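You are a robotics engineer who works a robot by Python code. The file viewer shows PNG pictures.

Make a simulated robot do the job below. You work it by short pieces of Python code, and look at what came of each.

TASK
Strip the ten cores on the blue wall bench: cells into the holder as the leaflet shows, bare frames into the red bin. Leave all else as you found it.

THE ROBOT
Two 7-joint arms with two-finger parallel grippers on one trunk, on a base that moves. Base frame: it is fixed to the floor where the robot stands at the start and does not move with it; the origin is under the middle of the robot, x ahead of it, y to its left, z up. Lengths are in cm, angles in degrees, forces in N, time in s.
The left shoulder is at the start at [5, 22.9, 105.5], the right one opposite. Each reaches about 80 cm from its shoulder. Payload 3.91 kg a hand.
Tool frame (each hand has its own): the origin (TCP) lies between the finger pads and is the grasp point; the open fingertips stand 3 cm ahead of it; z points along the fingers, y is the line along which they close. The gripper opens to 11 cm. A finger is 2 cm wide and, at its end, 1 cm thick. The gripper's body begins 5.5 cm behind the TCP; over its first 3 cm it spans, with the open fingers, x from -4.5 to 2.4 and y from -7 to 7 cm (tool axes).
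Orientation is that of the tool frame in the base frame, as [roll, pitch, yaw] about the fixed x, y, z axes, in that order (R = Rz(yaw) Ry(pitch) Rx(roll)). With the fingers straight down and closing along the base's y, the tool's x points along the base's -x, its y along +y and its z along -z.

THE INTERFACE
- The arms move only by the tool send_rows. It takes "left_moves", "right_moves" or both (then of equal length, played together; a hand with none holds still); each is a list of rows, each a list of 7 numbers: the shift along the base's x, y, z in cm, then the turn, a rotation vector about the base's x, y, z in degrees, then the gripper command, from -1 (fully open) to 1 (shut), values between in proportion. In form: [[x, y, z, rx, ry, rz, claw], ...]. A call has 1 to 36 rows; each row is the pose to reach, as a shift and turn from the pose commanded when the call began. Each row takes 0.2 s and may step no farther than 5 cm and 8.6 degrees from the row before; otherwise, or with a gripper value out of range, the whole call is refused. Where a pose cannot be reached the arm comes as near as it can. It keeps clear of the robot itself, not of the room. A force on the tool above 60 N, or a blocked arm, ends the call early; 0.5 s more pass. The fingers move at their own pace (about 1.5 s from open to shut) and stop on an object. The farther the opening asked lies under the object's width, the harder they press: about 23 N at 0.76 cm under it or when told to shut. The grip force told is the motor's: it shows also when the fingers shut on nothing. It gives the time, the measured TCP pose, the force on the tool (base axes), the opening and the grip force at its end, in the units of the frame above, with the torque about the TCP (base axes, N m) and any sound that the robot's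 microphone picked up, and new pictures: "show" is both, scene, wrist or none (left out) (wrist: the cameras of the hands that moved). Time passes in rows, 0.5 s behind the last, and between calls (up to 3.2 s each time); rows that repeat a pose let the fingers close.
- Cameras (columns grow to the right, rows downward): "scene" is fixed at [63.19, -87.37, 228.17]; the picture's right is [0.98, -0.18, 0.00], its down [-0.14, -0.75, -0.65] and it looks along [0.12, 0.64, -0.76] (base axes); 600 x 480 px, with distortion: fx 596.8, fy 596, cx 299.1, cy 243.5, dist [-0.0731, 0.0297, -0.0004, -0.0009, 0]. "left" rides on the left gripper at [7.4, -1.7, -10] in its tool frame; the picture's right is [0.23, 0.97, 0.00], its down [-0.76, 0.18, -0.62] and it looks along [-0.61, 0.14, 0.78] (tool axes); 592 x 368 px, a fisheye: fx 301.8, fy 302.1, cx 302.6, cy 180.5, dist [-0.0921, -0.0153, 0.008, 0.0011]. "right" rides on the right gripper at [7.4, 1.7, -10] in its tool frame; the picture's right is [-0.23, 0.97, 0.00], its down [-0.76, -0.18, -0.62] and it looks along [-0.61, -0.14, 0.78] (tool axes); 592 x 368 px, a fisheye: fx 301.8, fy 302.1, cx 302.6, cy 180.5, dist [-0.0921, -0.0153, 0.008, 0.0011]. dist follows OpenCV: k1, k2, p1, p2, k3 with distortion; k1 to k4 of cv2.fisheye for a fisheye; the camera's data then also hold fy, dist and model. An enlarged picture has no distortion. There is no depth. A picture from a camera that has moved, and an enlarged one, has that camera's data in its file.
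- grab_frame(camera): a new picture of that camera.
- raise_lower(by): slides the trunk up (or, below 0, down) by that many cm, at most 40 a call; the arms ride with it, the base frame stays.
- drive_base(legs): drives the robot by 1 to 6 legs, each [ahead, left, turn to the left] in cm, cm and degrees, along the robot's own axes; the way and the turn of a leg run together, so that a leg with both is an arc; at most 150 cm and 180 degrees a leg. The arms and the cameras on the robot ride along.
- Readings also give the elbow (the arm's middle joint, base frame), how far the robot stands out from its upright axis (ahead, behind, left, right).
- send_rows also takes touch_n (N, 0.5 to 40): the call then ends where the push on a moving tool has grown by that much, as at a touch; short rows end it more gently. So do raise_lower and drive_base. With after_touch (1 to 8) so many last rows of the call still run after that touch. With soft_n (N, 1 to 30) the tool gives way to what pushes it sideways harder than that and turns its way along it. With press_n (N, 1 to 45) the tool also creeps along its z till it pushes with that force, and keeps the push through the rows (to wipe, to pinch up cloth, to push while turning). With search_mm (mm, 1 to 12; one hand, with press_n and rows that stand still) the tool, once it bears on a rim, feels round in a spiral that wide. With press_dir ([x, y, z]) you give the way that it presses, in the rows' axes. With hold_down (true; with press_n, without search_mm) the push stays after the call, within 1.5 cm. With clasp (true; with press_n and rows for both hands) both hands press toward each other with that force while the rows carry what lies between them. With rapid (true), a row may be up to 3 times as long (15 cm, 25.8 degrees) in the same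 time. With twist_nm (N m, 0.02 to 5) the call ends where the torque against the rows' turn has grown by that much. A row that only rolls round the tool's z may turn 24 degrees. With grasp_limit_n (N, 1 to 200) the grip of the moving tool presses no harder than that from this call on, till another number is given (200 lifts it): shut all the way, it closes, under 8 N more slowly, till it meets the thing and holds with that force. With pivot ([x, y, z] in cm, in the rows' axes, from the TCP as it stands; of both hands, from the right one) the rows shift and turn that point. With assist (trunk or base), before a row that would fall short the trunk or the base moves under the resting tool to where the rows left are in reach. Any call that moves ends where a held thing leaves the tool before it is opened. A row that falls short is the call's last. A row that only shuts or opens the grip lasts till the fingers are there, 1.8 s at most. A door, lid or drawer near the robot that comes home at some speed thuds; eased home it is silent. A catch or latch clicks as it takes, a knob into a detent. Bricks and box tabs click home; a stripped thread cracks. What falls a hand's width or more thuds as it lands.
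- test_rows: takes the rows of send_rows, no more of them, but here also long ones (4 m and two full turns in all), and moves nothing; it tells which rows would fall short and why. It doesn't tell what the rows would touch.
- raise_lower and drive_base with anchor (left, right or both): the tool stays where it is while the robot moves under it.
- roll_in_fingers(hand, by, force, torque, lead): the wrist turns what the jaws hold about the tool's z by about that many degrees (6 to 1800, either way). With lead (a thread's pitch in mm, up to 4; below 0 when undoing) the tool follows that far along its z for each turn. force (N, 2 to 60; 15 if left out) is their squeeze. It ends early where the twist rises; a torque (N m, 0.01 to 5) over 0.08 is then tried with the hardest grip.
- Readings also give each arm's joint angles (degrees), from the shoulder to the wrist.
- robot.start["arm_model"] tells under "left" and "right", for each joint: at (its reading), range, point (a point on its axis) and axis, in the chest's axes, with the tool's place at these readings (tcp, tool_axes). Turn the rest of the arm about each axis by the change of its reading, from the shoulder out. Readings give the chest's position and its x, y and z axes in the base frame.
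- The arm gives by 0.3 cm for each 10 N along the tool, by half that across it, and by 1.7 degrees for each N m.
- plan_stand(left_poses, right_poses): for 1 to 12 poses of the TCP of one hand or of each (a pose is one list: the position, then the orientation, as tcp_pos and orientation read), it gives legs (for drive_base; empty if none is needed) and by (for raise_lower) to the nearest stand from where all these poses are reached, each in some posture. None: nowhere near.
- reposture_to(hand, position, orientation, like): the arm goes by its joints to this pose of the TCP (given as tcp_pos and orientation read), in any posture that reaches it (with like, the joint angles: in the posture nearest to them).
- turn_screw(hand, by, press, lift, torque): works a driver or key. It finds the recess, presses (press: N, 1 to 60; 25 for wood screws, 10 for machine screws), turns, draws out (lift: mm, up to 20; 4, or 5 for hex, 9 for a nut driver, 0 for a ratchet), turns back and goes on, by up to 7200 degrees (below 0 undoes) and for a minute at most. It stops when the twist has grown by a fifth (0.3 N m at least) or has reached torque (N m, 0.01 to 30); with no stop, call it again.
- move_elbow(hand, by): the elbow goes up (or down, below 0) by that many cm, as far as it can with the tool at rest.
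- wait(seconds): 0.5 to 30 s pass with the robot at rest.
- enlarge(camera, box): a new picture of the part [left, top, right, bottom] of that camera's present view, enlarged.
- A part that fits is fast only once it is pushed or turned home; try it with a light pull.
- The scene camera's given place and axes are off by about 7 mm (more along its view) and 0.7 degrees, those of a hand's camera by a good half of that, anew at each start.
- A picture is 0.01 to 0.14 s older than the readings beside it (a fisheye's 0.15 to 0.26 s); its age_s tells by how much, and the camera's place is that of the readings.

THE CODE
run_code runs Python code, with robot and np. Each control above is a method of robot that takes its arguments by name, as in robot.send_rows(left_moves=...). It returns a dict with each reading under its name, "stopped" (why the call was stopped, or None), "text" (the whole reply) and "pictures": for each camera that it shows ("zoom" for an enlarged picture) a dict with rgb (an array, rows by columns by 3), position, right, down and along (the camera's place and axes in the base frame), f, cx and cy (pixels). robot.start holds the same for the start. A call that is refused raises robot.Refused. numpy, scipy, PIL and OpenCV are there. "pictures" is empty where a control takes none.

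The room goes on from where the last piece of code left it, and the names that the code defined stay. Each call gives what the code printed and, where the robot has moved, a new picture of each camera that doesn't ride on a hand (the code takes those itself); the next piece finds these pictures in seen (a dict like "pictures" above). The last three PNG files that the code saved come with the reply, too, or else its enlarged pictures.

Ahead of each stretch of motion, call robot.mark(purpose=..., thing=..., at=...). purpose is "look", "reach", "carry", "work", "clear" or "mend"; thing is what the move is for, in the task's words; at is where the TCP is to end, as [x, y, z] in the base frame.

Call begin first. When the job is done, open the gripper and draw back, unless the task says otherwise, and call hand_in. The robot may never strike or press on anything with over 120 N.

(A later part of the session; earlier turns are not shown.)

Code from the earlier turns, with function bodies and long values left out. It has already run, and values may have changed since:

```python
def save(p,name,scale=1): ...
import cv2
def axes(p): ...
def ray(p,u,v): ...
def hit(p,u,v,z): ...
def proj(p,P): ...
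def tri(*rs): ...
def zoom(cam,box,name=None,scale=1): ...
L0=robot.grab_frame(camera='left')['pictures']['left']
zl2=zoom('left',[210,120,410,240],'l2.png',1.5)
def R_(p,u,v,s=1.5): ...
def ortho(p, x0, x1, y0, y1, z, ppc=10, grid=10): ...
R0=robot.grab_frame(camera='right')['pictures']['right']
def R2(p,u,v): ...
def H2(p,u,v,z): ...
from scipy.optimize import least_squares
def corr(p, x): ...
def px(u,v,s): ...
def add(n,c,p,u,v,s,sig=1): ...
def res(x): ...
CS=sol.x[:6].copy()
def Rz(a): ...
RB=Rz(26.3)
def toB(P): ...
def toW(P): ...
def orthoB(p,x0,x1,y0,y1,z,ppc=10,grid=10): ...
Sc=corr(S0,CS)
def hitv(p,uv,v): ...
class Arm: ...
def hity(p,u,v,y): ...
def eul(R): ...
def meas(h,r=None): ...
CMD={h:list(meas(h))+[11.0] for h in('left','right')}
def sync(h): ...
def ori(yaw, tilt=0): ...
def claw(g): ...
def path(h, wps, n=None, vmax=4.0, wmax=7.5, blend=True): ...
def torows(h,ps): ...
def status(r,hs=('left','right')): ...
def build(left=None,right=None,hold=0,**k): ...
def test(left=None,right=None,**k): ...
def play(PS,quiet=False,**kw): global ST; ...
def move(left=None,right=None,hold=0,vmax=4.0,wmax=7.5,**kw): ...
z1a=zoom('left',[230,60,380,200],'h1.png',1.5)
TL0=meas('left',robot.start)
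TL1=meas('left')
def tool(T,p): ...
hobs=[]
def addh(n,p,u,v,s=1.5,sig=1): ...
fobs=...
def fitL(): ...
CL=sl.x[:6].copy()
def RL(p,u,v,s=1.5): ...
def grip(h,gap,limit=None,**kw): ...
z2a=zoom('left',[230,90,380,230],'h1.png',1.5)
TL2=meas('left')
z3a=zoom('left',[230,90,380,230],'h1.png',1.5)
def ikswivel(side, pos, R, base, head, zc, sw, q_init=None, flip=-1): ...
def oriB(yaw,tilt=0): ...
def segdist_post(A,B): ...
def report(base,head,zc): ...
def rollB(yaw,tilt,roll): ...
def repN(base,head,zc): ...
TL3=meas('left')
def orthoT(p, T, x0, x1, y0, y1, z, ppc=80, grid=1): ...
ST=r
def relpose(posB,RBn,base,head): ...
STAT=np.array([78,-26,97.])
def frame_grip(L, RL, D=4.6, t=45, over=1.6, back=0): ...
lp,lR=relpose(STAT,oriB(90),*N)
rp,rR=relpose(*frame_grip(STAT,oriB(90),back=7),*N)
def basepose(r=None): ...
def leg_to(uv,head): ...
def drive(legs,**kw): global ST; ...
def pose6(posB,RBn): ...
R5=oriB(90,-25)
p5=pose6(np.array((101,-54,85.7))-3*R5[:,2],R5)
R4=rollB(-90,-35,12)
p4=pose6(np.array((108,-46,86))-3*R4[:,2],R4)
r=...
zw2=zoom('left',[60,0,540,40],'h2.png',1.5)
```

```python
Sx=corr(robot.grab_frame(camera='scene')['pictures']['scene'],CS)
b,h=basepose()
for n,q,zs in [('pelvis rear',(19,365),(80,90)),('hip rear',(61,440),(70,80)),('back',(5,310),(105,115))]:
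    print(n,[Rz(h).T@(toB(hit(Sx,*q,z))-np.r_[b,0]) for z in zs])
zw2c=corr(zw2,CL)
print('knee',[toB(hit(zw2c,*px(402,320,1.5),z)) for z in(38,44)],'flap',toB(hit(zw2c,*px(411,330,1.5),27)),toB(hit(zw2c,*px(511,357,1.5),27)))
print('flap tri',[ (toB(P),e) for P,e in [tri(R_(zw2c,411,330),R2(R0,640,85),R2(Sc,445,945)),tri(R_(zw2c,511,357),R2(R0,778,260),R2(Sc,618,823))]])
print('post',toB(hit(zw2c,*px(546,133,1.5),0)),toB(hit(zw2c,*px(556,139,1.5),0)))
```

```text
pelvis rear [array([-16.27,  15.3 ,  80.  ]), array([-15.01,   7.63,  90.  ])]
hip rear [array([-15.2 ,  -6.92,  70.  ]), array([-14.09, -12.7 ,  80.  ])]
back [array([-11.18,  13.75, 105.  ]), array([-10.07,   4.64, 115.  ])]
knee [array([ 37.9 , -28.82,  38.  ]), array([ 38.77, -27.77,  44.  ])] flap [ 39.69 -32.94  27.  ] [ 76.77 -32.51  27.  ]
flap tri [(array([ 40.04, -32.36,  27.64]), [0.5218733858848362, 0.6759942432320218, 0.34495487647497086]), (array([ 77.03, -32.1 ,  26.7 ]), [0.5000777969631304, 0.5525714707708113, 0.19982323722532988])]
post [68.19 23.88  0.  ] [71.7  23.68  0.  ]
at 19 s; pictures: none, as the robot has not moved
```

```python
import time
def probe(dx,dy):
    b,h=basepose();Rb=Rz(h);o=np.r_[b,113.4]+Rb@[dx,dy,0]
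    def P(side,az):
        S=np.array([5,22.9 if side=='left' else -22.9,0]);W=S+56*np.array([np.cos(np.radians(az)),np.sin(np.radians(az)),0])
        return pose6(o+Rb@(W-[0,0,19]),oriB(h+az+180))
    r=robot.plan_stand(left_poses=[P('left',0),P('left',100)],right_poses=[P('right',0),P('right',-100)])
    return o[:2].round(1),r['text'].replace('\n',' ')
t=time.time()
for d in [(0,7.5),(7.5,7.5),(7.5,0),(0,-7.5),(7.5,-7.5),(15,0),(15,7.5),(22.5,0),(22.5,7.5),(30,0),(30,7.5)]:
    print(d,*probe(*d),round(time.time()-t))
```

```text
(0, 7.5) [20.2 -0.3] legs: [[7.5, 7.5, 0.0]] by: 0.0 0
(7.5, 7.5) [27.7 -0.7] legs: [[15.0, 7.5, 0.0]] by: 0.0 1
(7.5, 0) [27.4 -8.2] legs: None by: None 1
(0, -7.5) [ 19.6 -15.3] legs: None by: None 1
(7.5, -7.5) [ 27.1 -15.6] legs: None by: None 1
(15, 0) [34.9 -8.5] legs: None by: None 1
(15, 7.5) [35.2 -1. ] legs: [[15.0, 7.5, 0.0]] by: 0.0 1
(22.5, 0) [42.4 -8.8] legs: None by: None 2
(22.5, 7.5) [42.7 -1.3] legs: None by: None 2
(30, 0) [49.9 -9.1] legs: None by: None 2
(30, 7.5) [50.2 -1.6] legs: None by: None 2
at 19 s; pictures: scene
```

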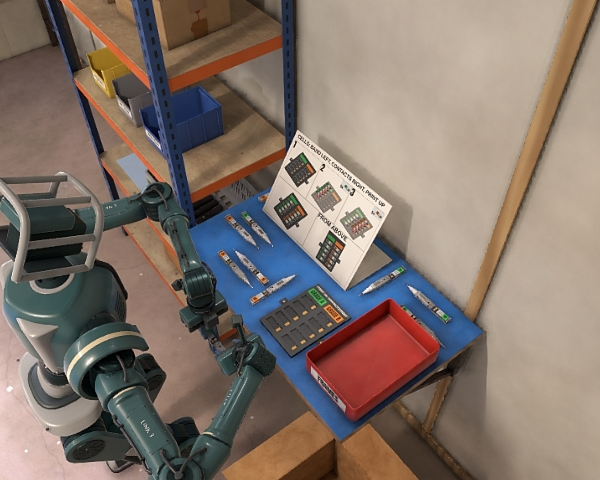

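```python
def baseclear(u,v):
    def dr(u0,u1,v0,v1): return np.hypot(max(0,u0-u,u-u1),max(0,v0-v,v-v1))
    return min(dr(40,77,-80,-32.2),dr(27,40,-80,-44.7),dr(-10,25.5,-90,-51),dr(68.2,114,23.8,130))
def sh(base,h,side): return np.r_[base,0][:2]+(Rz(h)@[5,22.9 if side=='left' else -22.9,0])[:2]
def geo(S,W,sw,side='left'):
    d=np.linalg.norm(W-S)
    if d>60.8: return None
    n=(W-S)/d;x=(31.07**2-30.07**2+d*d)/(2*d);r=np.sqrt(31.07**2-x*x)
    dn=np.array([0,0,-1.]);dn-=n*(dn@n);dn/=np.linalg.norm(dn);out=np.cross(dn,n)*(-1 if side=='left' else 1)
    return S+n*x+r*(np.cos(np.radians(sw))*dn+np.sin(np.radians(sw))*out)
def bestpick(base,h,zc,W):
    S=np.r_[sh(base,h,'left'),zc];W=np.array(W,float);best=(-9,None)
    for sw in range(0,91,10):
        E=geo(S,W,sw)
        if E is None: return (-9,'far')
        if np.degrees(np.arccos((E[2]-W[2])/30.07))>112: continue
        c=min(segdist_post(E,W)-3.5,segdist_post(S,E)-5)
        if c>best[0]: best=(round(c,1),sw)
    return best
for base in [(35,-1.6),(29.4,-3.1),(25.5,-4.8),(22.2,-6.8),(19,-9.4),(16.3,-12.3)]:
  for h in (-25,-33,-40):
    for zc in (113.4,):
        SL=np.r_[sh(base,h,'left'),zc];SR=np.r_[sh(base,h,'right'),zc]
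        D=lambda S,*W:round(float(np.linalg.norm(S-W)),1)
        print(base,h,'clr %.1f'%baseclear(*base),'pB5',D(SL,80.5,-34,108),'pB2',D(SL,71,-34,108),'pA5',D(SL,80.5,-26.5,108),'bin',D(SR,67,-50,106),'A3',D(SR,84.5,-34.3,102),
              'B3',bestpick(base,h,zc,(79.6,13.4,108)),'A2',bestpick(base,h,zc,(84.5,11.3,108)),'B5',bestpick(base,h,zc,(93,16.5,108)))
```

```text
(35, -1.6) -25 clr 31.0 pB5 60.1 pB2 55.8 pA5 53.9 bin 45.7 A3 56.7 B3 (np.float64(-3.0), 90) A2 (np.float64(-0.6), 90) B5 (np.float64(-0.5), 80)
(35, -1.6) -33 clr 31.0 pB5 57.0 pB2 52.8 pA5 50.7 bin 48.8 A3 59.9 B3 (np.float64(-3.2), 90) A2 (np.float64(-1.1), 80) B5 (np.float64(-1.4), 80)
(35, -1.6) -40 clr 31.0 pB5 54.2 pB2 50.2 pA5 47.9 bin 51.6 A3 62.6 B3 (np.float64(-3.5), 60) A2 (np.float64(-1.5), 80) B5 (np.float64(-2.2), 80)
(29.4, -3.1) -25 clr 31.0 pB5 62.0 pB2 56.9 pA5 56.2 bin 49.6 A3 61.9 B3 (np.float64(-3.5), 60) A2 (np.float64(-3.5), 60) B5 (np.float64(-1.8), 90)
(29.4, -3.1) -33 clr 31.0 pB5 58.8 pB2 53.8 pA5 53.0 bin 52.8 A3 65.1 B3 (np.float64(-3.5), 60) A2 (np.float64(-3.5), 60) B5 (np.float64(-1.4), 90)
(29.4, -3.1) -40 clr 31.0 pB5 56.0 pB2 51.0 pA5 50.1 bin 55.6 A3 67.8 B3 (np.float64(-3.5), 60) A2 (np.float64(-3.5), 60) B5 (np.float64(-1.6), 90)
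(25.5, -4.8) -25 clr 31.0 pB5 63.1 pB2 57.4 pA5 57.6 bin 52.2 A3 65.5 B3 (np.float64(-3.3), 60) A2 (np.float64(-2.9), 50) B5 (np.float64(0.2), 20)
(25.5, -4.8) -33 clr 31.0 pB5 59.9 pB2 54.3 pA5 54.4 bin 55.4 A3 68.7 B3 (np.float64(-3.2), 60) A2 (np.float64(-3.5), 60) B5 (np.float64(-3.1), 40)
(25.5, -4.8) -40 clr 31.0 pB5 57.0 pB2 51.5 pA5 51.5 bin 58.3 A3 71.4 B3 (np.float64(-2.9), 60) A2 (np.float64(-3.5), 60) B5 (np.float64(-2.7), 40)
(22.2, -6.8) -25 clr 31.0 pB5 63.8 pB2 57.7 pA5 58.7 bin 54.4 A3 68.6 B3 (np.float64(-0.7), 50) A2 (np.float64(-0.5), 50) B5 (np.float64(5.8), 0)
(22.2, -6.8) -33 clr 31.0 pB5 60.6 pB2 54.5 pA5 55.4 bin 57.7 A3 71.7 B3 (np.float64(-1.6), 60) A2 (np.float64(-0.7), 50) B5 (np.float64(6.6), 0)
(22.2, -6.8) -40 clr 31.0 pB5 57.7 pB2 51.7 pA5 52.6 bin 60.5 A3 74.4 B3 (np.float64(-1.2), 60) A2 (np.float64(-0.4), 50) B5 (np.float64(1.1), 30)
(19, -9.4) -25 clr 31.0 pB5 64.3 pB2 57.7 pA5 59.5 bin 56.5 A3 71.6 B3 (np.float64(1.1), 50) A2 (np.float64(3.3), 40) B5 (np.float64(6.6), 0)
(19, -9.4) -33 clr 31.0 pB5 61.0 pB2 54.5 pA5 56.3 bin 59.8 A3 74.7 B3 (np.float64(1.2), 50) A2 (np.float64(3.3), 40) B5 (np.float64(7.3), 0)
(19, -9.4) -40 clr 31.0 pB5 58.2 pB2 51.6 pA5 53.5 bin 62.6 A3 77.3 B3 (np.float64(1.6), 50) A2 (np.float64(2.1), 50) B5 (np.float64(8.1), 0)
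(16.3, -12.3) -25 clr 30.9 pB5 64.5 pB2 57.4 pA5 60.1 bin 58.3 A3 74.2 B3 (np.float64(3.9), 40) A2 (np.float64(10.4), 0) B5 (-9, 'far')
(16.3, -12.3) -33 clr 30.9 pB5 61.2 pB2 54.2 pA5 56.8 bin 61.5 A3 77.3 B3 (np.float64(3.0), 50) A2 (np.float64(6.9), 30) B5 (-9, 'far')
(16.3, -12.3) -40 clr 30.9 pB5 58.4 pB2 51.3 pA5 54.1 bin 64.3 A3 79.9 B3 (np.float64(3.3), 50) A2 (np.float64(5.7), 40) B5 (np.float64(8.8), 0)
at 19 s; pictures: none, as the robot has not moved
```

```python
robot.mark(purpose='carry',thing='first A core, stepping up to the holder',at=list(map(float,toW([62,-27,97]))))
lg=leg_to((40,-0.7),-24);print(lg)
r=drive([lg]);print(baseclear(*basepose()[0]))
zw=zoom('right',[60,0,540,40],'h1.png',1.5)
zw2=zoom('left',[60,0,540,40],'h2.png',1.5)
```

```text
[18.060635248290705, 11.61518547996042, -21.599999999999998]
t 20.6 stopped: None
left tcpB [ 61.42 -26.8   97.03] xB [0.36 0.93 0.  ] zB [ 0. -0. -1.] gap 1.56 gf 18.0 FB [ 0.31 -0.27 -1.  ] TB [ 0.01  0.02 -0.02] 
   elbowB [ 77.55  -1.48 116.08] q [94.6, -11.6, -89.2, 90.6, 94.4, -89.7, 15.3]
right tcpB [ 57.79 -36.73  99.74] xB [0.26 0.66 0.71] zB [ 0.26  0.66 -0.71] gap 4.02 gf 0.0 FB [ 0.27 -0.58 -0.3 ] TB [ 0.03 -0.06  0.02] 
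   elbowB [ 23.09 -52.23 113.81] q [73.2, 92.0, -74.2, 125.5, -49.1, 68.0, -68.1]
base (array([39.78, -0.62]), -24.400000000000002) [40.4, 29.5, 29.5, 60.1] [36.06, 17.13, 113.45]
31.5797906937104
at 21 s; pictures: scene, h1.png, h2.png
```

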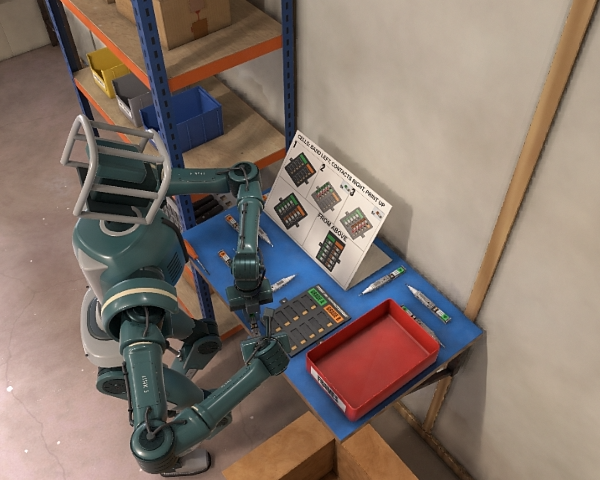

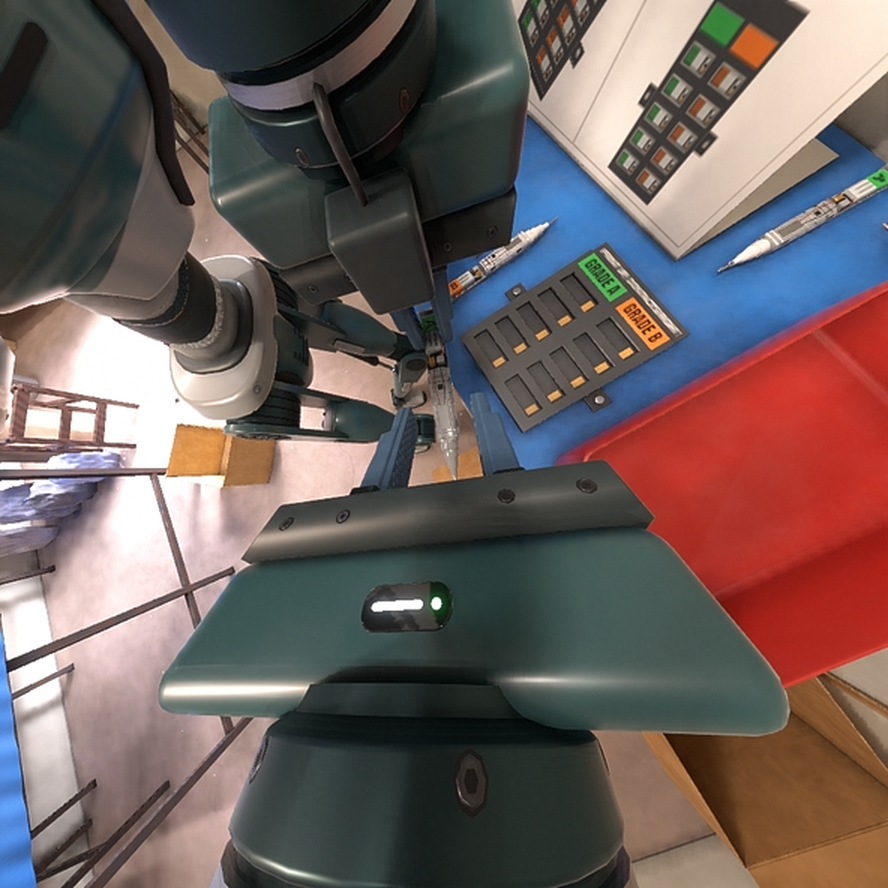

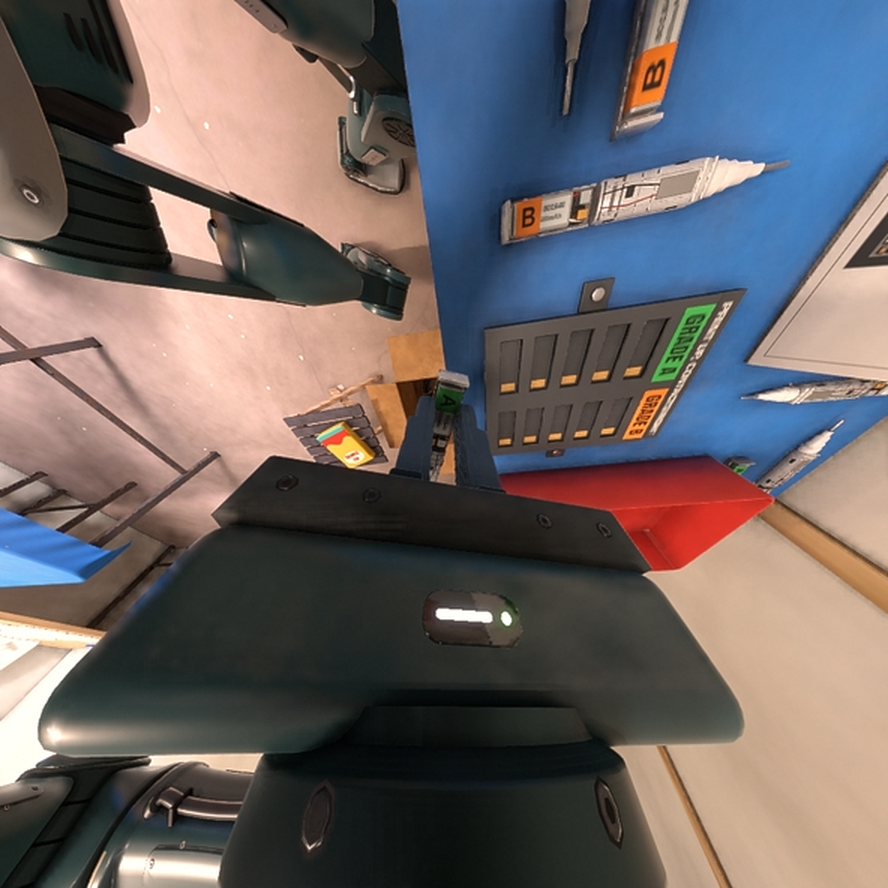

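```python
def zoomat(cam,PB,margin=6,name=None,scale=1.5):
    full=robot.grab_frame(camera=cam)['pictures'][cam]
    uv=proj(full,toW(np.atleast_2d(PB)));H,W=full['rgb'].shape[:2]
    a=np.maximum(uv.min(0)-margin,0);b=np.minimum(uv.max(0)+margin,[W,H])
    a=np.minimum(a,np.array([W,H])-12);b=np.maximum(b,a+12)
    return zoom(cam,[a[0],a[1],b[0],b[1]],name,scale)
HB=[(65,-22,86),(87,-22,86),(65,-39,86),(87,-39,86)]
hL1=zoomat('left',HB,name='h1.png');hR1=zoomat('right',HB,name='h2.png')
# tool pose from the camera pose (less noisy than the reading)
CAMOFF={'left':np.array([7.35,-1.75,-10.21])}
CAMROT={'left':np.mean([axes(p)@T[1] for p,T in((L0,TL0),(z1a,TL1),(z2a,TL2),(z3a,TL3))],0)}
for p,T in((R0,meas('right',robot.start)),(hR1,meas('right'))): print(T[1].T@(p['position']-T[0]),(axes(p)@T[1]).round(4).ravel().tolist())
print(meas('left')[1].T@(hL1['position']-meas('left')[0]))
STAT=np.array([75,-27,97.]);SR=oriB(68)
rp,rR=frame_grip(STAT,SR,D=4.7,t=45,over=1.5)
rp0,_=frame_grip(STAT,SR,D=4.7,t=45,over=1.5,back=3)
test(left=[(toW(STAT),RB@SR,None)],right=[(toW(rp0),RB@rR,3.6)]);
test(left=[(toW(STAT),RB@SR,None)],right=[(toW(rp),RB@rR,3.6)]);
```

```text
[ 7.53  1.62 -9.96] [-0.2253, 0.9743, 0.0013, -0.7614, -0.1751, -0.6242, -0.6078, -0.1416, 0.7814]
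[ 7.23  1.68 -9.94] [-0.2263, 0.974, -0.0015, -0.7616, -0.1778, -0.6231, -0.6072, -0.14, 0.7821]
[  7.5   -1.68 -10.02]
6 rows: every row is in reach
6 rows: every row is in reach
at 21 s; pictures: scene, h1.png, h2.png
```

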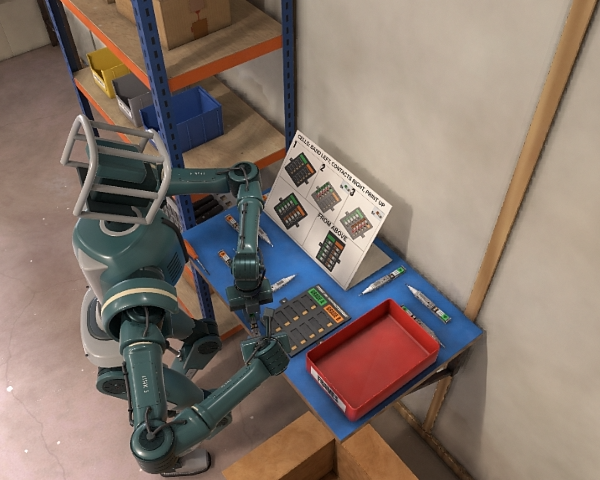

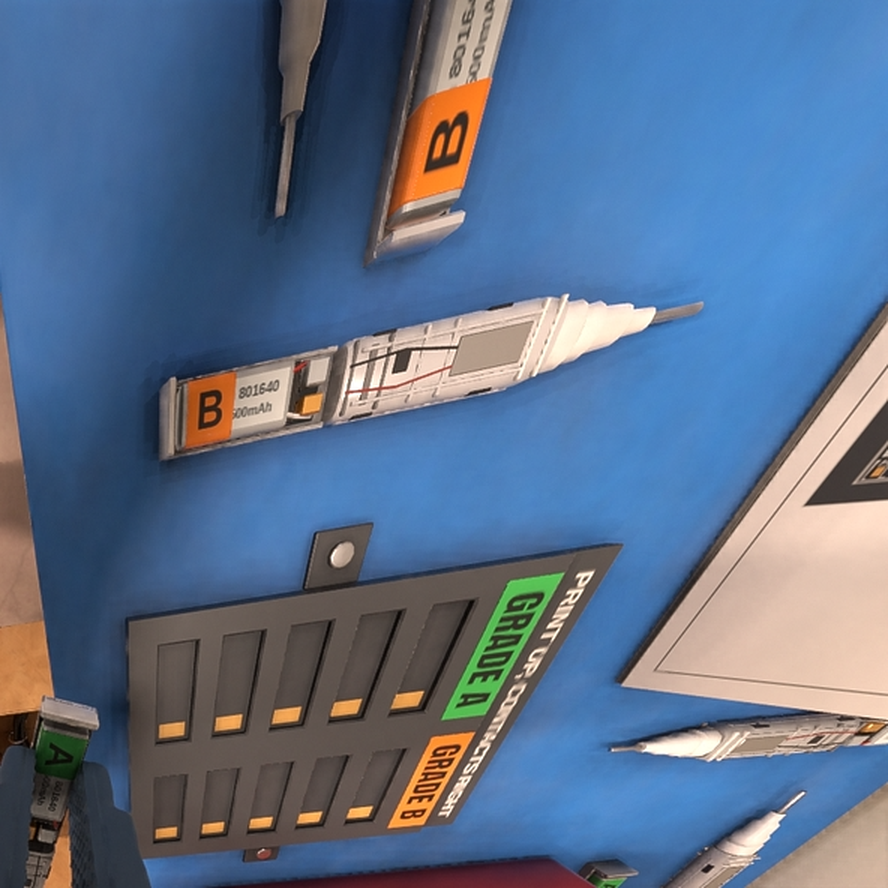

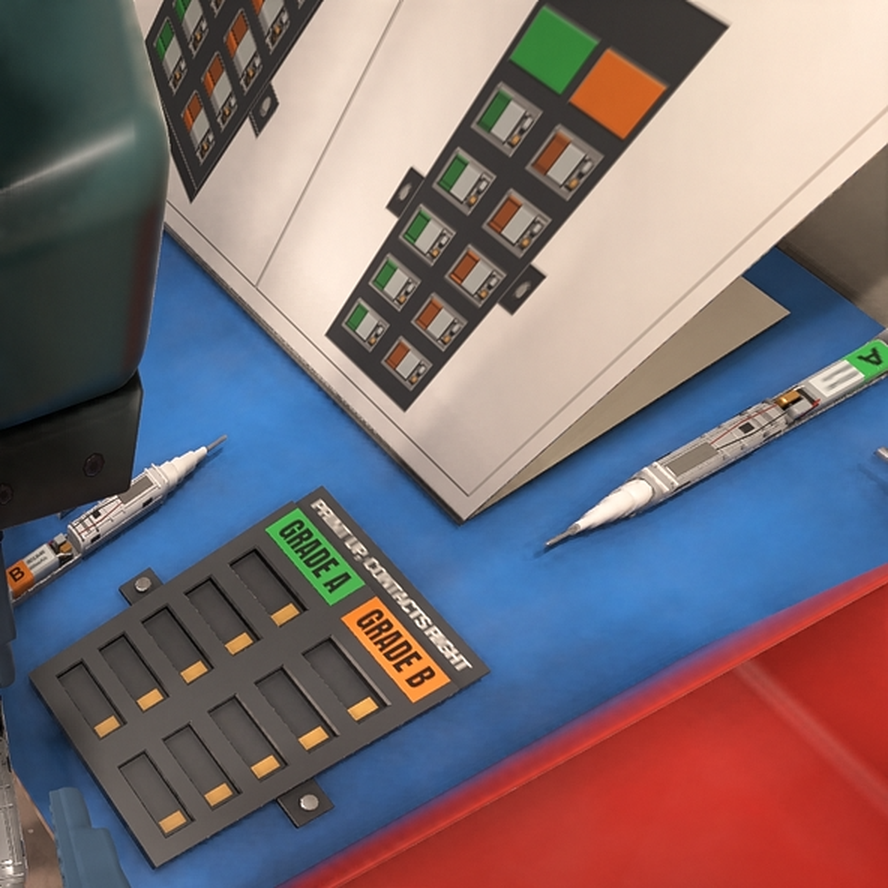

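```python
robot.mark(purpose='reach',thing='frame of the first A core, with the right hand',at=list(map(float,toW(rp))))
move(left=[(toW(STAT),RB@SR,None)],right=[(toW(rp),RB@rR,3.6)],vmax=2.5)
hL2=zoomat('left',HB,name='h1.png')
zR=zoom('right',[200,40,400,240],'h2.png',1.5)
zoom('scene',[235,235,325,345],'h3.png',1.5)
print(toB(z1a['position']),toB(z2a['position']),toB(z3a['position']))
```

```text
t 23.1 stopped: None
left tcpB [ 75.02 -26.97  97.04] xB [ 0.38  0.93 -0.  ] zB [-0. -0. -1.] gap 1.56 gf 17.8 FB [ 0.76  0.18 -1.  ] TB [ 0.04 -0.03 -0.03] 
   elbowB [ 80.43   2.56 115.56] q [93.7, -2.3, -89.8, 78.0, 93.6, -90.7, -7.6]
right tcpB [ 72.99 -32.34  94.91] xB [0.26 0.66 0.71] zB [ 0.27  0.65 -0.71] gap 3.64 gf 0.0 FB [ 0.05 -0.36 -0.9 ] TB [0.   0.05 0.02] 
   elbowB [ 39.34 -53.98 108.63] q [71.6, 60.0, -76.4, 106.7, -63.4, 61.3, -56.4]
[ 65.62  17.54 104.33] [65.26 17.12 99.22] [ 65.23  17.21 102.23]
at 23 s; pictures: scene, h1.png, h2.png, h3.png
```

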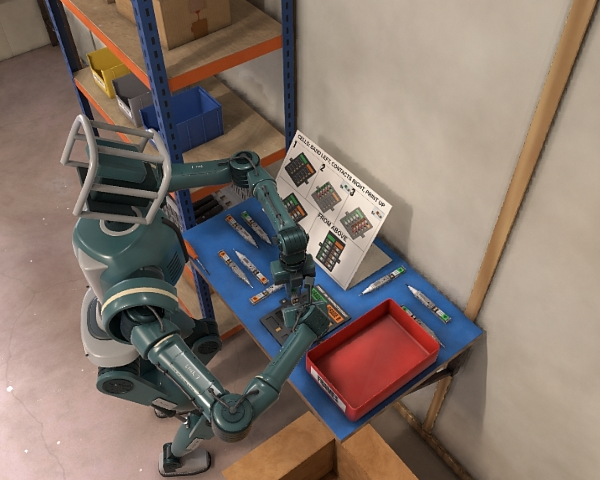

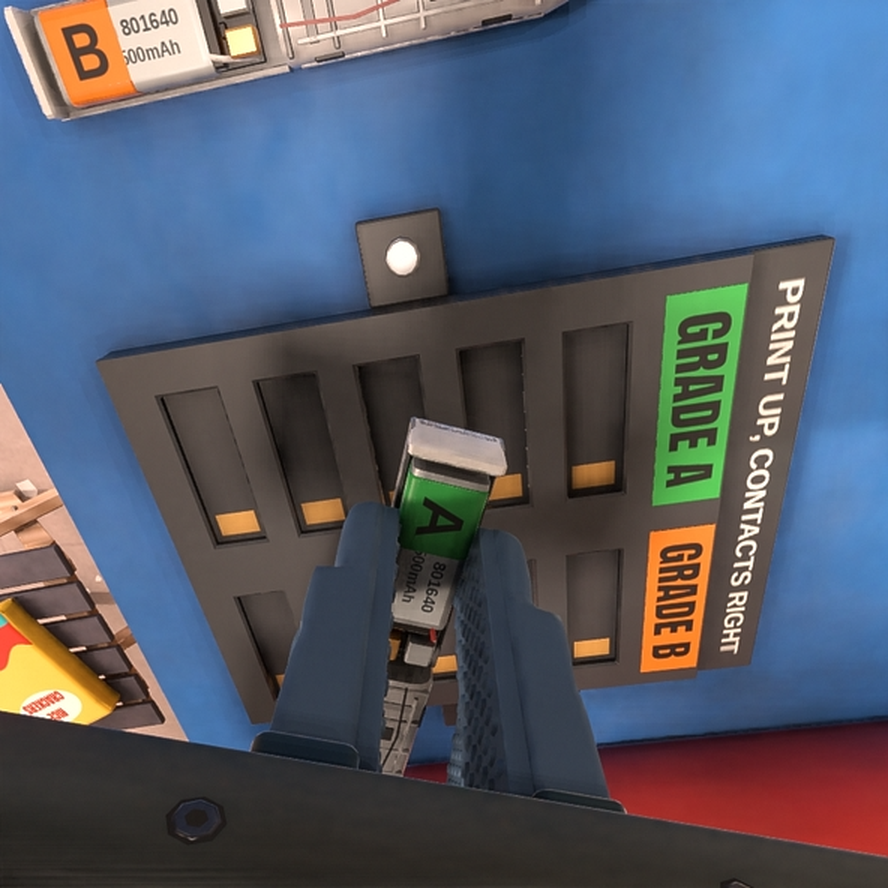

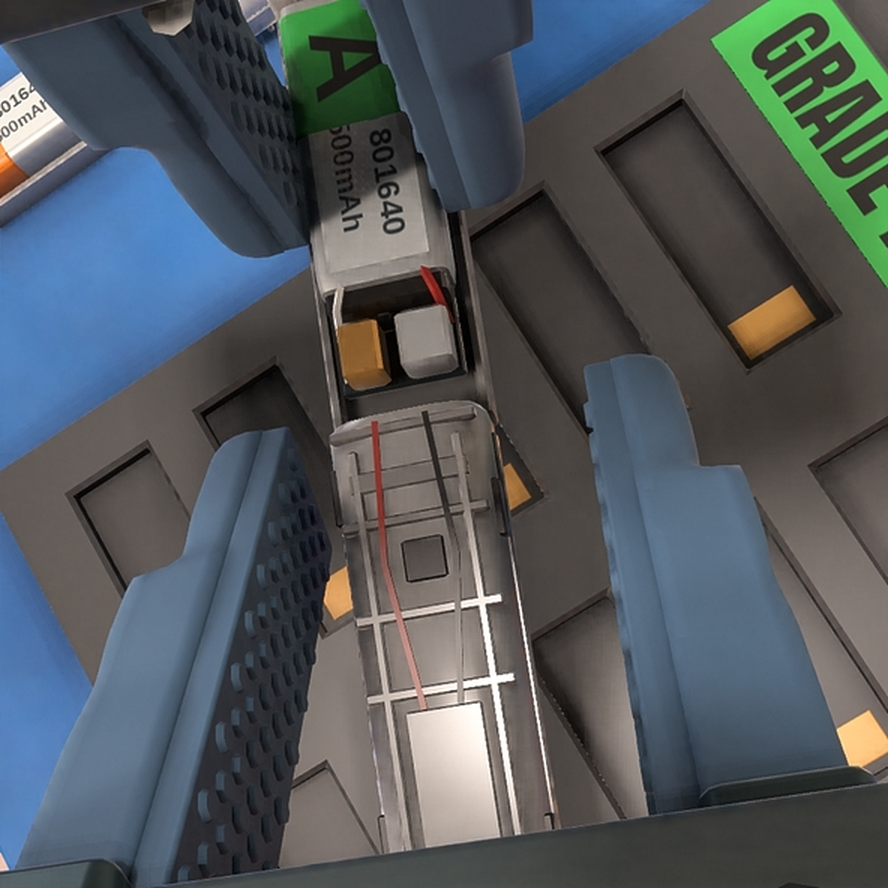

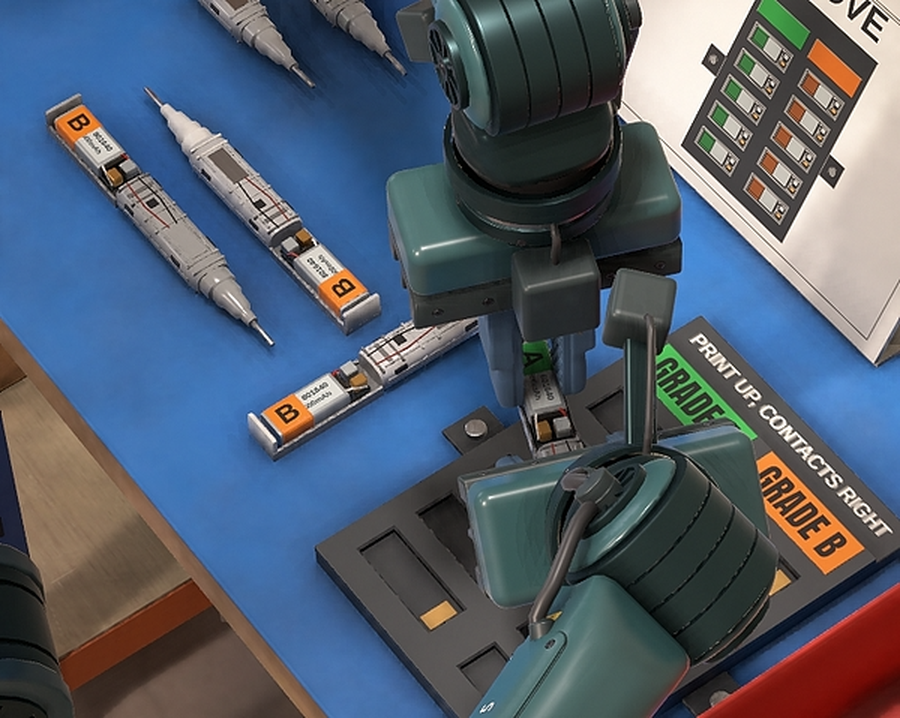

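```python
from scipy.ndimage import map_coordinates,gaussian_filter
def refine_quad(p,Q,chan=None,w=3.0):
    im=p['rgb'].astype(float)
    g=gaussian_filter(im.max(2) if chan is None else chan(im),0.7)
    Q=np.array(Q,float);Ls=[]
    for a,b in zip(Q,np.roll(Q,-1,0)):
        t=(b-a)/np.linalg.norm(b-a);n=np.array([-t[1],t[0]]);pts=[]
        for s in np.linspace(.12,.88,25):
            o=np.linspace(-w,w,61);xy=a+(b-a)*s+o[:,None]*n
            pr=map_coordinates(g,[xy[:,1],xy[:,0]],order=3,mode='nearest');d=np.gradient(pr)*np.sign((Q.mean(0)-a)@n)
            pts.append(xy[np.argmax(d)])
        vx,vy,x0,y0=cv2.fitLine(np.array(pts,np.float32),cv2.DIST_HUBER,0.3,0.01,0.01).ravel()
        Ls.append(np.cross([x0,y0,1],[x0+vx,y0+vy,1]))
    C=np.array([np.cross(Ls[i-1],Ls[i]) for i in range(4)]);return C[:,:2]/C[:,2:]
def Tcam(h,p):
    R=axes(p).T@CAMROT[h];U,_,Vt=np.linalg.svd(R);R=U@Vt
    return np.array(p['position'])-R@CAMOFF[h],R
CAMOFF={'left':np.array([7.4,-1.7,-10.]),'right':np.array([7.4,1.7,-10.])}
CAMROT['right']=np.mean([axes(p)@T[1] for p,T in((R0,meas('right',robot.start)),(zR,meas('right')))],0)
OBS=[(n,'left',p,uv,sg) for n,p,uv,sg in hobs]
def addq(pre,h,p,Q,sg=.4):
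    Q0=[px(*q,1.5) for q in Q];C=refine_quad(p,Q0);print(pre,(C-Q0).ravel())
    for i,c in enumerate(C): OBS.append((pre+str(i),h,p,c,sg))
addq('g','left',hL1,[(508,581),(563,572),(485,714),(442,720)]);addq('o','left',hL1,[(431,737),(475,732),(422,826),(388,828)])
addq('g','right',hR1,[(265,532),(296,508),(364,585),(331,606)]);addq('o','right',hR1,[(342,618),(376,597),(451,680),(416,703)])
addq('g','left',hL2,[(667,295),(748,283),(720,498),(652,505)]);addq('o','left',hL2,[(650,531),(715,524),(697,668),(640,672)])
def ao(n,h,p,u,v,sg=1): OBS.append((n,h,p,px(u,v,1.5),sg))
ao('g0','right',zR,711,38)
ao('screw','left',hL1,341,554);ao('screw','right',hR1,143,583);ao('screw','left',hL2,402,256);ao('screw','left',zl2,41,526)
ao('B4','left',hL1,210,409);ao('B4','left',hL2,86,52,1.5);ao('B4','left',zl2,112,353);ao('B4','right',hR1,16,575)
ao('B2','left',hL1,447,143,2);ao('B2','left',zl2,311,482)
ao('A3tip','left',hL1,611,750);ao('A3tip','right',hR1,545,545)
ao('pk0','left',hL2,562,331);ao('pk0','right',zR,594,148);ao('pk0','right',hR1,229,564)
ao('pk1','left',hL2,633,321);ao('pk1','right',zR,686,89);ao('pk1','right',hR1,256,546)
ao('pk2','left',hL2,625,491);ao('pk2','right',zR,841,316)
ao('pk3','left',hL2,566,498);ao('pk3','right',zR,748,373)
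ao('held_lab','left',hL2,392,619,1.5);ao('held_lab','right',zR,330,273,1.5)
ao('held_foot','left',hL2,416,535,1.5);ao('held_foot','right',zR,318,101,2)
FOBS=[('left',f[0],*f[2:]) for f in fobs]+[('left',z2a,px(567,244,1.5),1,1,1.56),('left',z2a,px(361,196,1.5),1,-1,1.56),
 ('right',zR,px(289,428,1.5),1,-1,3.64),('right',zR,px(584,367,1.5),1,1,3.64),('right',R0,px(817,201,2),1,1,11.),('right',R0,px(390,285,2),1,-1,11.),('right',R0,px(415,340,2),-1,-1,11.),('right',R0,px(819,265,2),-1,1,11.)]
def fitH(show=True):
    nm=sorted({o[0] for o in OBS})
    P0=[tri(*[ray(o[2],*o[3]) for o in OBS if o[0]==n])[0] for n in nm]
    FT=[Tcam(f[0],f[1]) for f in FOBS]
    def res(x):
        P=dict(zip(nm,x[15:].reshape(-1,3)));r=[];C={'left':x[:6],'right':x[6:12]};cache={}
        def cp(h,p):
            if id(p) not in cache: cache[id(p)]=corr(p,C[h])
            return cache[id(p)]
        for n,h,p,uv,sg in OBS: r+=list((proj(cp(h,p),P[n])[0]-uv)/sg)
        for (h,p,uv,sx,sy,g),T in zip(FOBS,FT): r+=list((proj(cp(h,p),tool(T,[sx*(1+x[12]),sy*(g/2+x[13]),3+x[14]]))[0]-uv)/1.5)
        r+=list(x[:12]/.3)+list(x[12:15]/[.1,.1,.1])
        return np.array(r)
    s=least_squares(res,np.r_[np.zeros(15),np.ravel(P0)],loss='soft_l1')
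    print(s.x[:6],s.x[6:12],s.x[12:15],s.cost)
    if show:
        print(s.fun[2*len(OBS):])
        for n,P in zip(nm,s.x[15:].reshape(-1,3)): print(n,toB(P),np.array([np.hypot(*s.fun[2*i:2*i+2])*o[4] for i,o in enumerate(OBS) if o[0]==n]))
    return s
sH=fitH()
```

```text
g [ 0.8  -0.42  1.12  0.05 -0.07  0.16 -1.22 -0.15]
o [ 0.25 -0.24  0.23 -0.46  0.88 -1.26 -0.89 -0.05]
g [-0.18 -2.15  1.07 -0.54  0.62 -1.17 -0.7  -0.4 ]
o [-1.12 -0.13 -0.01 -0.82 -0.38  0.12 -2.2  -0.4 ]
g [-0.47  0.58 -0.11 -0.16 -0.87 -0.82 -0.42  0.36]
o [-0.13  0.49  0.24 -0.46 -0.77 -1.3  -0.11  0.08]
[-0.08 -0.04  0.72  0.72  0.01 -0.21] [ 0.19 -0.13  0.55  0.4  -0.26 -0.55] [-0.01  0.07  0.35] 61.43035637760147
[-1.16 -0.47 -0.25 -1.11 -0.57  0.19  0.89 -0.67  0.26  1.01 -0.09 -0.16 -3.65 -0.6  -0.06  1.37 -0.77 -0.07  0.76  0.1   0.95 -0.16 -0.61  0.09  0.22  1.39
  1.52  1.66 -0.26 -0.12  2.42  2.41  0.05 -0.71  0.63 -0.42  1.83  1.32 -0.88 -1.85 -0.1   0.7   3.55]
A3tip [ 92.76 -33.68  85.77] [0.36 0.29]
B1 [69.82  3.   86.1 ] [1.77 2.44]
B2 [ 74.4  -12.56  85.91] [3.94 0.82]
B3 [79.58 14.43 86.27] [0.94 0.62]
B3tip [80.13 -1.34 85.47] [0.64 0.94]
B4 [ 68.44 -16.9   86.  ] [1.69 0.81 2.67 1.66]
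apex [67.47 10.9  86.2 ] [1.24 0.38]
chip [67.    4.71 86.2 ] [4.91 0.86]
cor [61.39 19.35 84.9 ] [0.73 0.67]
footL [66.59 11.35 86.22] [2.97 0.65]
footR [66.56 10.5  86.23] [2.51 0.62]
g0 [ 81.9  -24.02  86.27] [1.45 0.95 0.37 1.14]
g1 [ 84.01 -24.    86.35] [1.52 0.61 0.74]
g2 [ 83.97 -30.24  86.32] [0.81 0.15 0.23]
g3 [ 81.83 -30.24  86.26] [0.51 0.1  0.23]
held_foot [ 74.72 -26.09  94.15] [0.77 0.74]
held_lab [ 73.77 -28.06  94.2 ] [2.72 0.74]
lab1 [66.37  8.32 86.18] [2.99 0.7 ]
lab2 [67.6  8.3 86.2] [3.59 0.72]
o0 [ 81.83 -31.22  86.24] [0.56 0.09 0.32]
o1 [ 83.98 -31.21  86.3 ] [0.97 0.24 0.23]
o2 [ 83.96 -37.48  86.25] [0.64 0.43 0.61]
o3 [ 81.79 -37.48  86.22] [0.34 0.38 0.42]
pk0 [ 79.1  -24.52  86.11] [0.26 0.17 0.58]
pk1 [ 81.07 -24.55  86.13] [0.24 0.34 1.23]
pk2 [ 81.06 -29.76  85.96] [0.62 0.28]
pk3 [ 79.16 -29.73  85.91] [1.06 0.41]
screw [ 74.89 -22.07  85.29] [0.57 2.16 0.83 3.76]
at 23 s; pictures: none, as the robot has not moved
```

```python
def vkey(p): return tuple(np.round(np.array(p['position'])*2).astype(int))
def fitH(show=True,sp=.1,sr=.12):
    nm=sorted({o[0] for o in OBS});vk=sorted({vkey(o[2]) for o in OBS});nv=len(vk)
    P0=[tri(*[ray(o[2],*o[3]) for o in OBS if o[0]==n])[0] for n in nm]
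    FT=[Tcam(f[0],f[1]) for f in FOBS];k0=15+6*nv
    def res(x):
        P=dict(zip(nm,x[k0:].reshape(-1,3)));r=[];C={'left':x[:6],'right':x[6:12]};V=dict(zip(vk,x[15:k0].reshape(-1,6)));cache={}
        def cp(h,p):
            if id(p) not in cache: cache[id(p)]=corr(p,C[h]+V[vkey(p)])
            return cache[id(p)]
        for n,h,p,uv,sg in OBS: r+=list((proj(cp(h,p),P[n])[0]-uv)/sg)
        for (h,p,uv,sx,sy,g),T in zip(FOBS,FT): r+=list((proj(corr(p,C[h]),tool(T,[sx*(1+x[12]),sy*(g/2+x[13]),3+x[14]]))[0]-uv)/1.2)
        r+=list(x[:12]/.25)+list(x[12:15]/[.05,.1,.05])+list((x[15:k0].reshape(-1,6)/[sp,sp,sp,sr,sr,sr]).ravel())
        return np.array(r)
    s=least_squares(res,np.r_[np.zeros(k0),np.ravel(P0)],loss='soft_l1',max_nfev=40)
    print(s.x[:6],s.x[6:12],s.x[12:15],s.cost)
    s.P=dict(zip(nm,s.x[k0:].reshape(-1,3)));s.V=dict(zip(vk,s.x[15:k0].reshape(-1,6)))
    if show:
        print(s.fun[2*len(OBS):2*len(OBS)+2*len(FOBS)])
        for k,v in s.V.items(): print(toB(np.array(k)/2),v)
        for n,P in s.P.items(): print(n,toB(P),np.array([np.hypot(*s.fun[2*i:2*i+2])*o[4] for i,o in enumerate(OBS) if o[0]==n]))
    return s
sH=fitH()
```

```text
[-0.09  0.04  0.3   0.11  0.01 -0.23] [ 0.13  0.02 -0.01 -0.09 -0.06 -0.33] [0.   0.09 0.01] 20.427593304440432
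[ 0.19 -0.29  0.92 -1.29 -0.22  0.43  0.75 -1.07 -0.38  0.88  0.47 -0.04 -2.46 -0.32  0.06  1.8  -0.68 -0.15  0.21 -0.12 -0.19 -0.3   0.14 -0.    1.21  1.43
  0.55  1.73]
[ 50.1   -3.57 117.  ] [ 0.   -0.16  0.02  0.04 -0.02  0.02]
[ 65.66  17.75 104.5 ] [ 0.04  0.04 -0.03 -0.01  0.02 -0.06]
[ 62.48 -19.16 107.  ] [-0.04  0.09  0.03  0.   -0.23  0.1 ]
[ 58.77 -39.08 112.  ] [-0.05 -0.02 -0.    0.   -0.01 -0.04]
[ 76.34 -19.32 107.  ] [ 0.02  0.04 -0.01 -0.03  0.14 -0.02]
[ 73.73 -34.77 107.  ] [ 0.06 -0.1   0.03  0.01 -0.02 -0.  ]
A3tip [ 93.01 -34.07  85.92] [0.42 0.34]
B1 [69.83  2.96 86.59] [0.27 0.56]
B2 [ 74.57 -12.69  86.1 ] [0.96 0.34]
B3 [79.64 14.45 86.7 ] [1.01 0.65]
B3tip [80.16 -1.38 86.01] [0.04 0.06]
B4 [ 68.42 -16.99  86.24] [0.57 0.67 0.22 0.59]
apex [67.49 10.87 86.59] [0.82 0.27]
chip [67.02  4.66 86.68] [0.69 0.27]
cor [61.39 19.34 85.19] [0.44 0.41]
footL [66.61 11.32 86.61] [0.81 0.27]
footR [66.58 10.47 86.62] [0.23 0.08]
g0 [ 82.08 -24.17  86.29] [0.04 0.15 0.05 0.39]
g1 [ 84.26 -24.17  86.32] [0.11 0.07 0.09]
g2 [ 84.22 -30.54  86.36] [0.03 0.05 0.03]
g3 [ 82.02 -30.55  86.32] [0.1  0.08 0.11]
held_foot [ 74.75 -26.19  94.38] [0.44 0.44]
held_lab [ 73.79 -28.2   94.46] [2.46 0.71]
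lab1 [66.39  8.28 86.6 ] [0.12 0.05]
lab2 [67.63  8.26 86.63] [0.52 0.19]
o0 [ 82.02 -31.54  86.32] [0.13 0.11 0.1 ]
o1 [ 84.23 -31.53  86.35] [0.21 0.1  0.1 ]
o2 [ 84.18 -37.92  86.4 ] [0.13 0.08 0.04]
o3 [ 81.96 -37.92  86.38] [0.09 0.02 0.05]
pk0 [ 79.2  -24.67  86.15] [0.27 0.18 1.44]
pk1 [ 81.21 -24.7   86.15] [0.16 0.22 0.53]
pk2 [ 81.19 -30.01  86.05] [0.04 0.02]
pk3 [ 79.24 -29.98  86.02] [0.47 0.23]
screw [ 74.91 -22.2   85.5 ] [0.58 0.79 0.29 0.1 ]
at 23 s; pictures: none, as the robot has not moved
```

```python
def shiftpic(p,s):
    # rigid floor-plane shift (du,dv,dyaw about the holder)
    q=dict(p);c=toW([75,-27,0]);R=Rz(s[2])
    q['position']=R@(np.array(p['position'])-c)+c+toW([s[0],s[1],0])
    q['right'],q['down'],q['along']=axes(p)@R.T
    return q
FIRST={vkey(L0),vkey(z1a)}
def fitH(show=True,sp=.06,sr=.1):
    nm=sorted({o[0] for o in OBS});vk=sorted({vkey(o[2]) for o in OBS});nv=len(vk)
    P0=[tri(*[ray(o[2],*o[3]) for o in OBS if o[0]==n])[0] for n in nm]
    FT=[Tcam(f[0],f[1]) for f in FOBS];k0=18+6*nv
    def res(x):
        P=dict(zip(nm,x[k0:].reshape(-1,3)));r=[];C={'left':x[:6],'right':x[6:12]};V=dict(zip(vk,x[18:k0].reshape(-1,6)));cache={}
        def cp(h,p):
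            if id(p) not in cache:
                q=corr(p,C[h]+V[vkey(p)]);cache[id(p)]=shiftpic(q,x[15:18]) if vkey(p) in FIRST else q
            return cache[id(p)]
        for n,h,p,uv,sg in OBS: r+=list((proj(cp(h,p),P[n])[0]-uv)/sg)
        for (h,p,uv,sx,sy,g),T in zip(FOBS,FT): r+=list((proj(corr(p,C[h]),tool(T,[sx*(1+x[12]),sy*(g/2+x[13]),3+x[14]]))[0]-uv)/1.2)
        r+=list(x[:12]/.25)+list(x[12:15]/[.05,.1,.05])+list(x[15:18]/.5)+list((x[18:k0].reshape(-1,6)/[sp,sp,sp,sr,sr,sr]).ravel())
        for a in('B1','B2','B3','B4','footL','lab1'): r.append((P[a][2]-P['apex'][2])/.04)
        for a in('g1','g2','g3','o0','o1','o2','o3'): r.append((P[a][2]-P['g0'][2])/.02)
        return np.array(r)
    s=least_squares(res,np.r_[np.zeros(k0),np.ravel(P0)],loss='soft_l1',max_nfev=40)
    print(s.x[:6],s.x[6:12],s.x[12:15],s.x[15:18],s.cost)
    s.P=dict(zip(nm,s.x[k0:].reshape(-1,3)));s.V=dict(zip(vk,s.x[18:k0].reshape(-1,6)))
    if show:
        print(s.fun[2*len(OBS):2*len(OBS)+2*len(FOBS)])
        for k,v in s.V.items(): print(toB(np.array(k)/2),v)
        for n,P in s.P.items(): print(n,toB(P),np.array([np.hypot(*s.fun[2*i:2*i+2])*o[4] for i,o in enumerate(OBS) if o[0]==n]))
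    return s
sH=fitH()
CC={'left':sH.x[:6].copy(),'right':sH.x[6:12].copy()}
orthoB(corr(hL2,CC['left']),64,88,-39,-20,sH.P['g0'][2]-.03,45,1).save('o.png')
orthoB(corr(hR1,CC['right']),64,88,-39,-20,sH.P['g0'][2]-.03,45,1).save('o2.png')
```

```text
[-0.08  0.09  0.34  0.37 -0.03 -0.32] [ 0.2   0.03  0.03  0.06 -0.29 -0.38] [0.   0.09 0.04] [ 0.12 -0.01 -0.06] 27.122172747476185
[ 0.1  -0.19  0.84 -1.12 -0.2   0.18  0.85 -0.7  -0.21  1.31  0.52 -0.22 -2.58 -0.31  0.08  1.63 -0.61 -0.03  0.15 -0.04 -0.11 -0.3   0.25  0.03  1.31  1.44
  0.71  1.75]
[ 50.1   -3.57 117.  ] [-0.03 -0.08  0.01  0.07 -0.06 -0.  ]
[ 65.66  17.75 104.5 ] [ 0.06 -0.01  0.    0.    0.04 -0.04]
[ 62.48 -19.16 107.  ] [-0.02  0.08  0.01 -0.01 -0.28  0.11]
[ 58.77 -39.08 112.  ] [-0.03 -0.02 -0.    0.03 -0.04 -0.02]
[ 76.34 -19.32 107.  ] [-0.    0.04 -0.01 -0.03  0.12 -0.04]
[ 73.73 -34.77 107.  ] [ 0.02 -0.07  0.01  0.03 -0.02 -0.01]
A3tip [ 92.93 -33.99  85.87] [0.43 0.35]
B1 [70.02  2.93 86.39] [0.32 0.8 ]
B2 [ 74.39 -12.7   86.38] [1.36 0.89]
B3 [79.96 14.48 86.4 ] [1.61 1.14]
B3tip [80.4  -1.44 85.74] [0.06 0.09]
B4 [ 68.4  -16.97  86.39] [0.31 0.69 0.34 1.01]
apex [67.68 10.88 86.39] [0.99 0.32]
chip [67.2   4.64 86.47] [0.93 0.35]
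cor [61.53 19.41 84.99] [0.1  0.09]
footL [66.79 11.33 86.4 ] [0.91 0.24]
footR [66.76 10.48 86.43] [0.17 0.06]
g0 [ 82.01 -24.11  86.32] [0.11 0.09 0.05 0.62]
g1 [ 84.2  -24.11  86.33] [0.07 0.15 0.1 ]
g2 [ 84.17 -30.48  86.33] [0.07 0.11 0.11]
g3 [ 81.97 -30.47  86.32] [0.05 0.14 0.13]
held_foot [ 74.72 -26.17  94.39] [0.69 0.67]
held_lab [ 73.75 -28.18  94.45] [2.88 0.75]
lab1 [66.57  8.27 86.4 ] [0.36 0.11]
lab2 [67.81  8.26 86.43] [0.48 0.17]
o0 [ 81.96 -31.46  86.32] [0.21 0.07 0.16]
o1 [ 84.18 -31.46  86.32] [0.22 0.08 0.13]
o2 [ 84.14 -37.84  86.33] [0.16 0.04 0.12]
o3 [ 81.92 -37.84  86.32] [0.08 0.05 0.02]
pk0 [ 79.15 -24.62  86.18] [0.24 0.24 1.47]
pk1 [ 81.16 -24.64  86.18] [0.16 0.23 0.53]
pk2 [ 81.14 -29.94  86.03] [0.01 0.  ]
pk3 [ 79.2  -29.92  86.  ] [0.43 0.21]
screw [ 74.87 -22.16  85.58] [0.54 0.56 0.58 0.36]
at 23 s; pictures: o.png, o2.png
```

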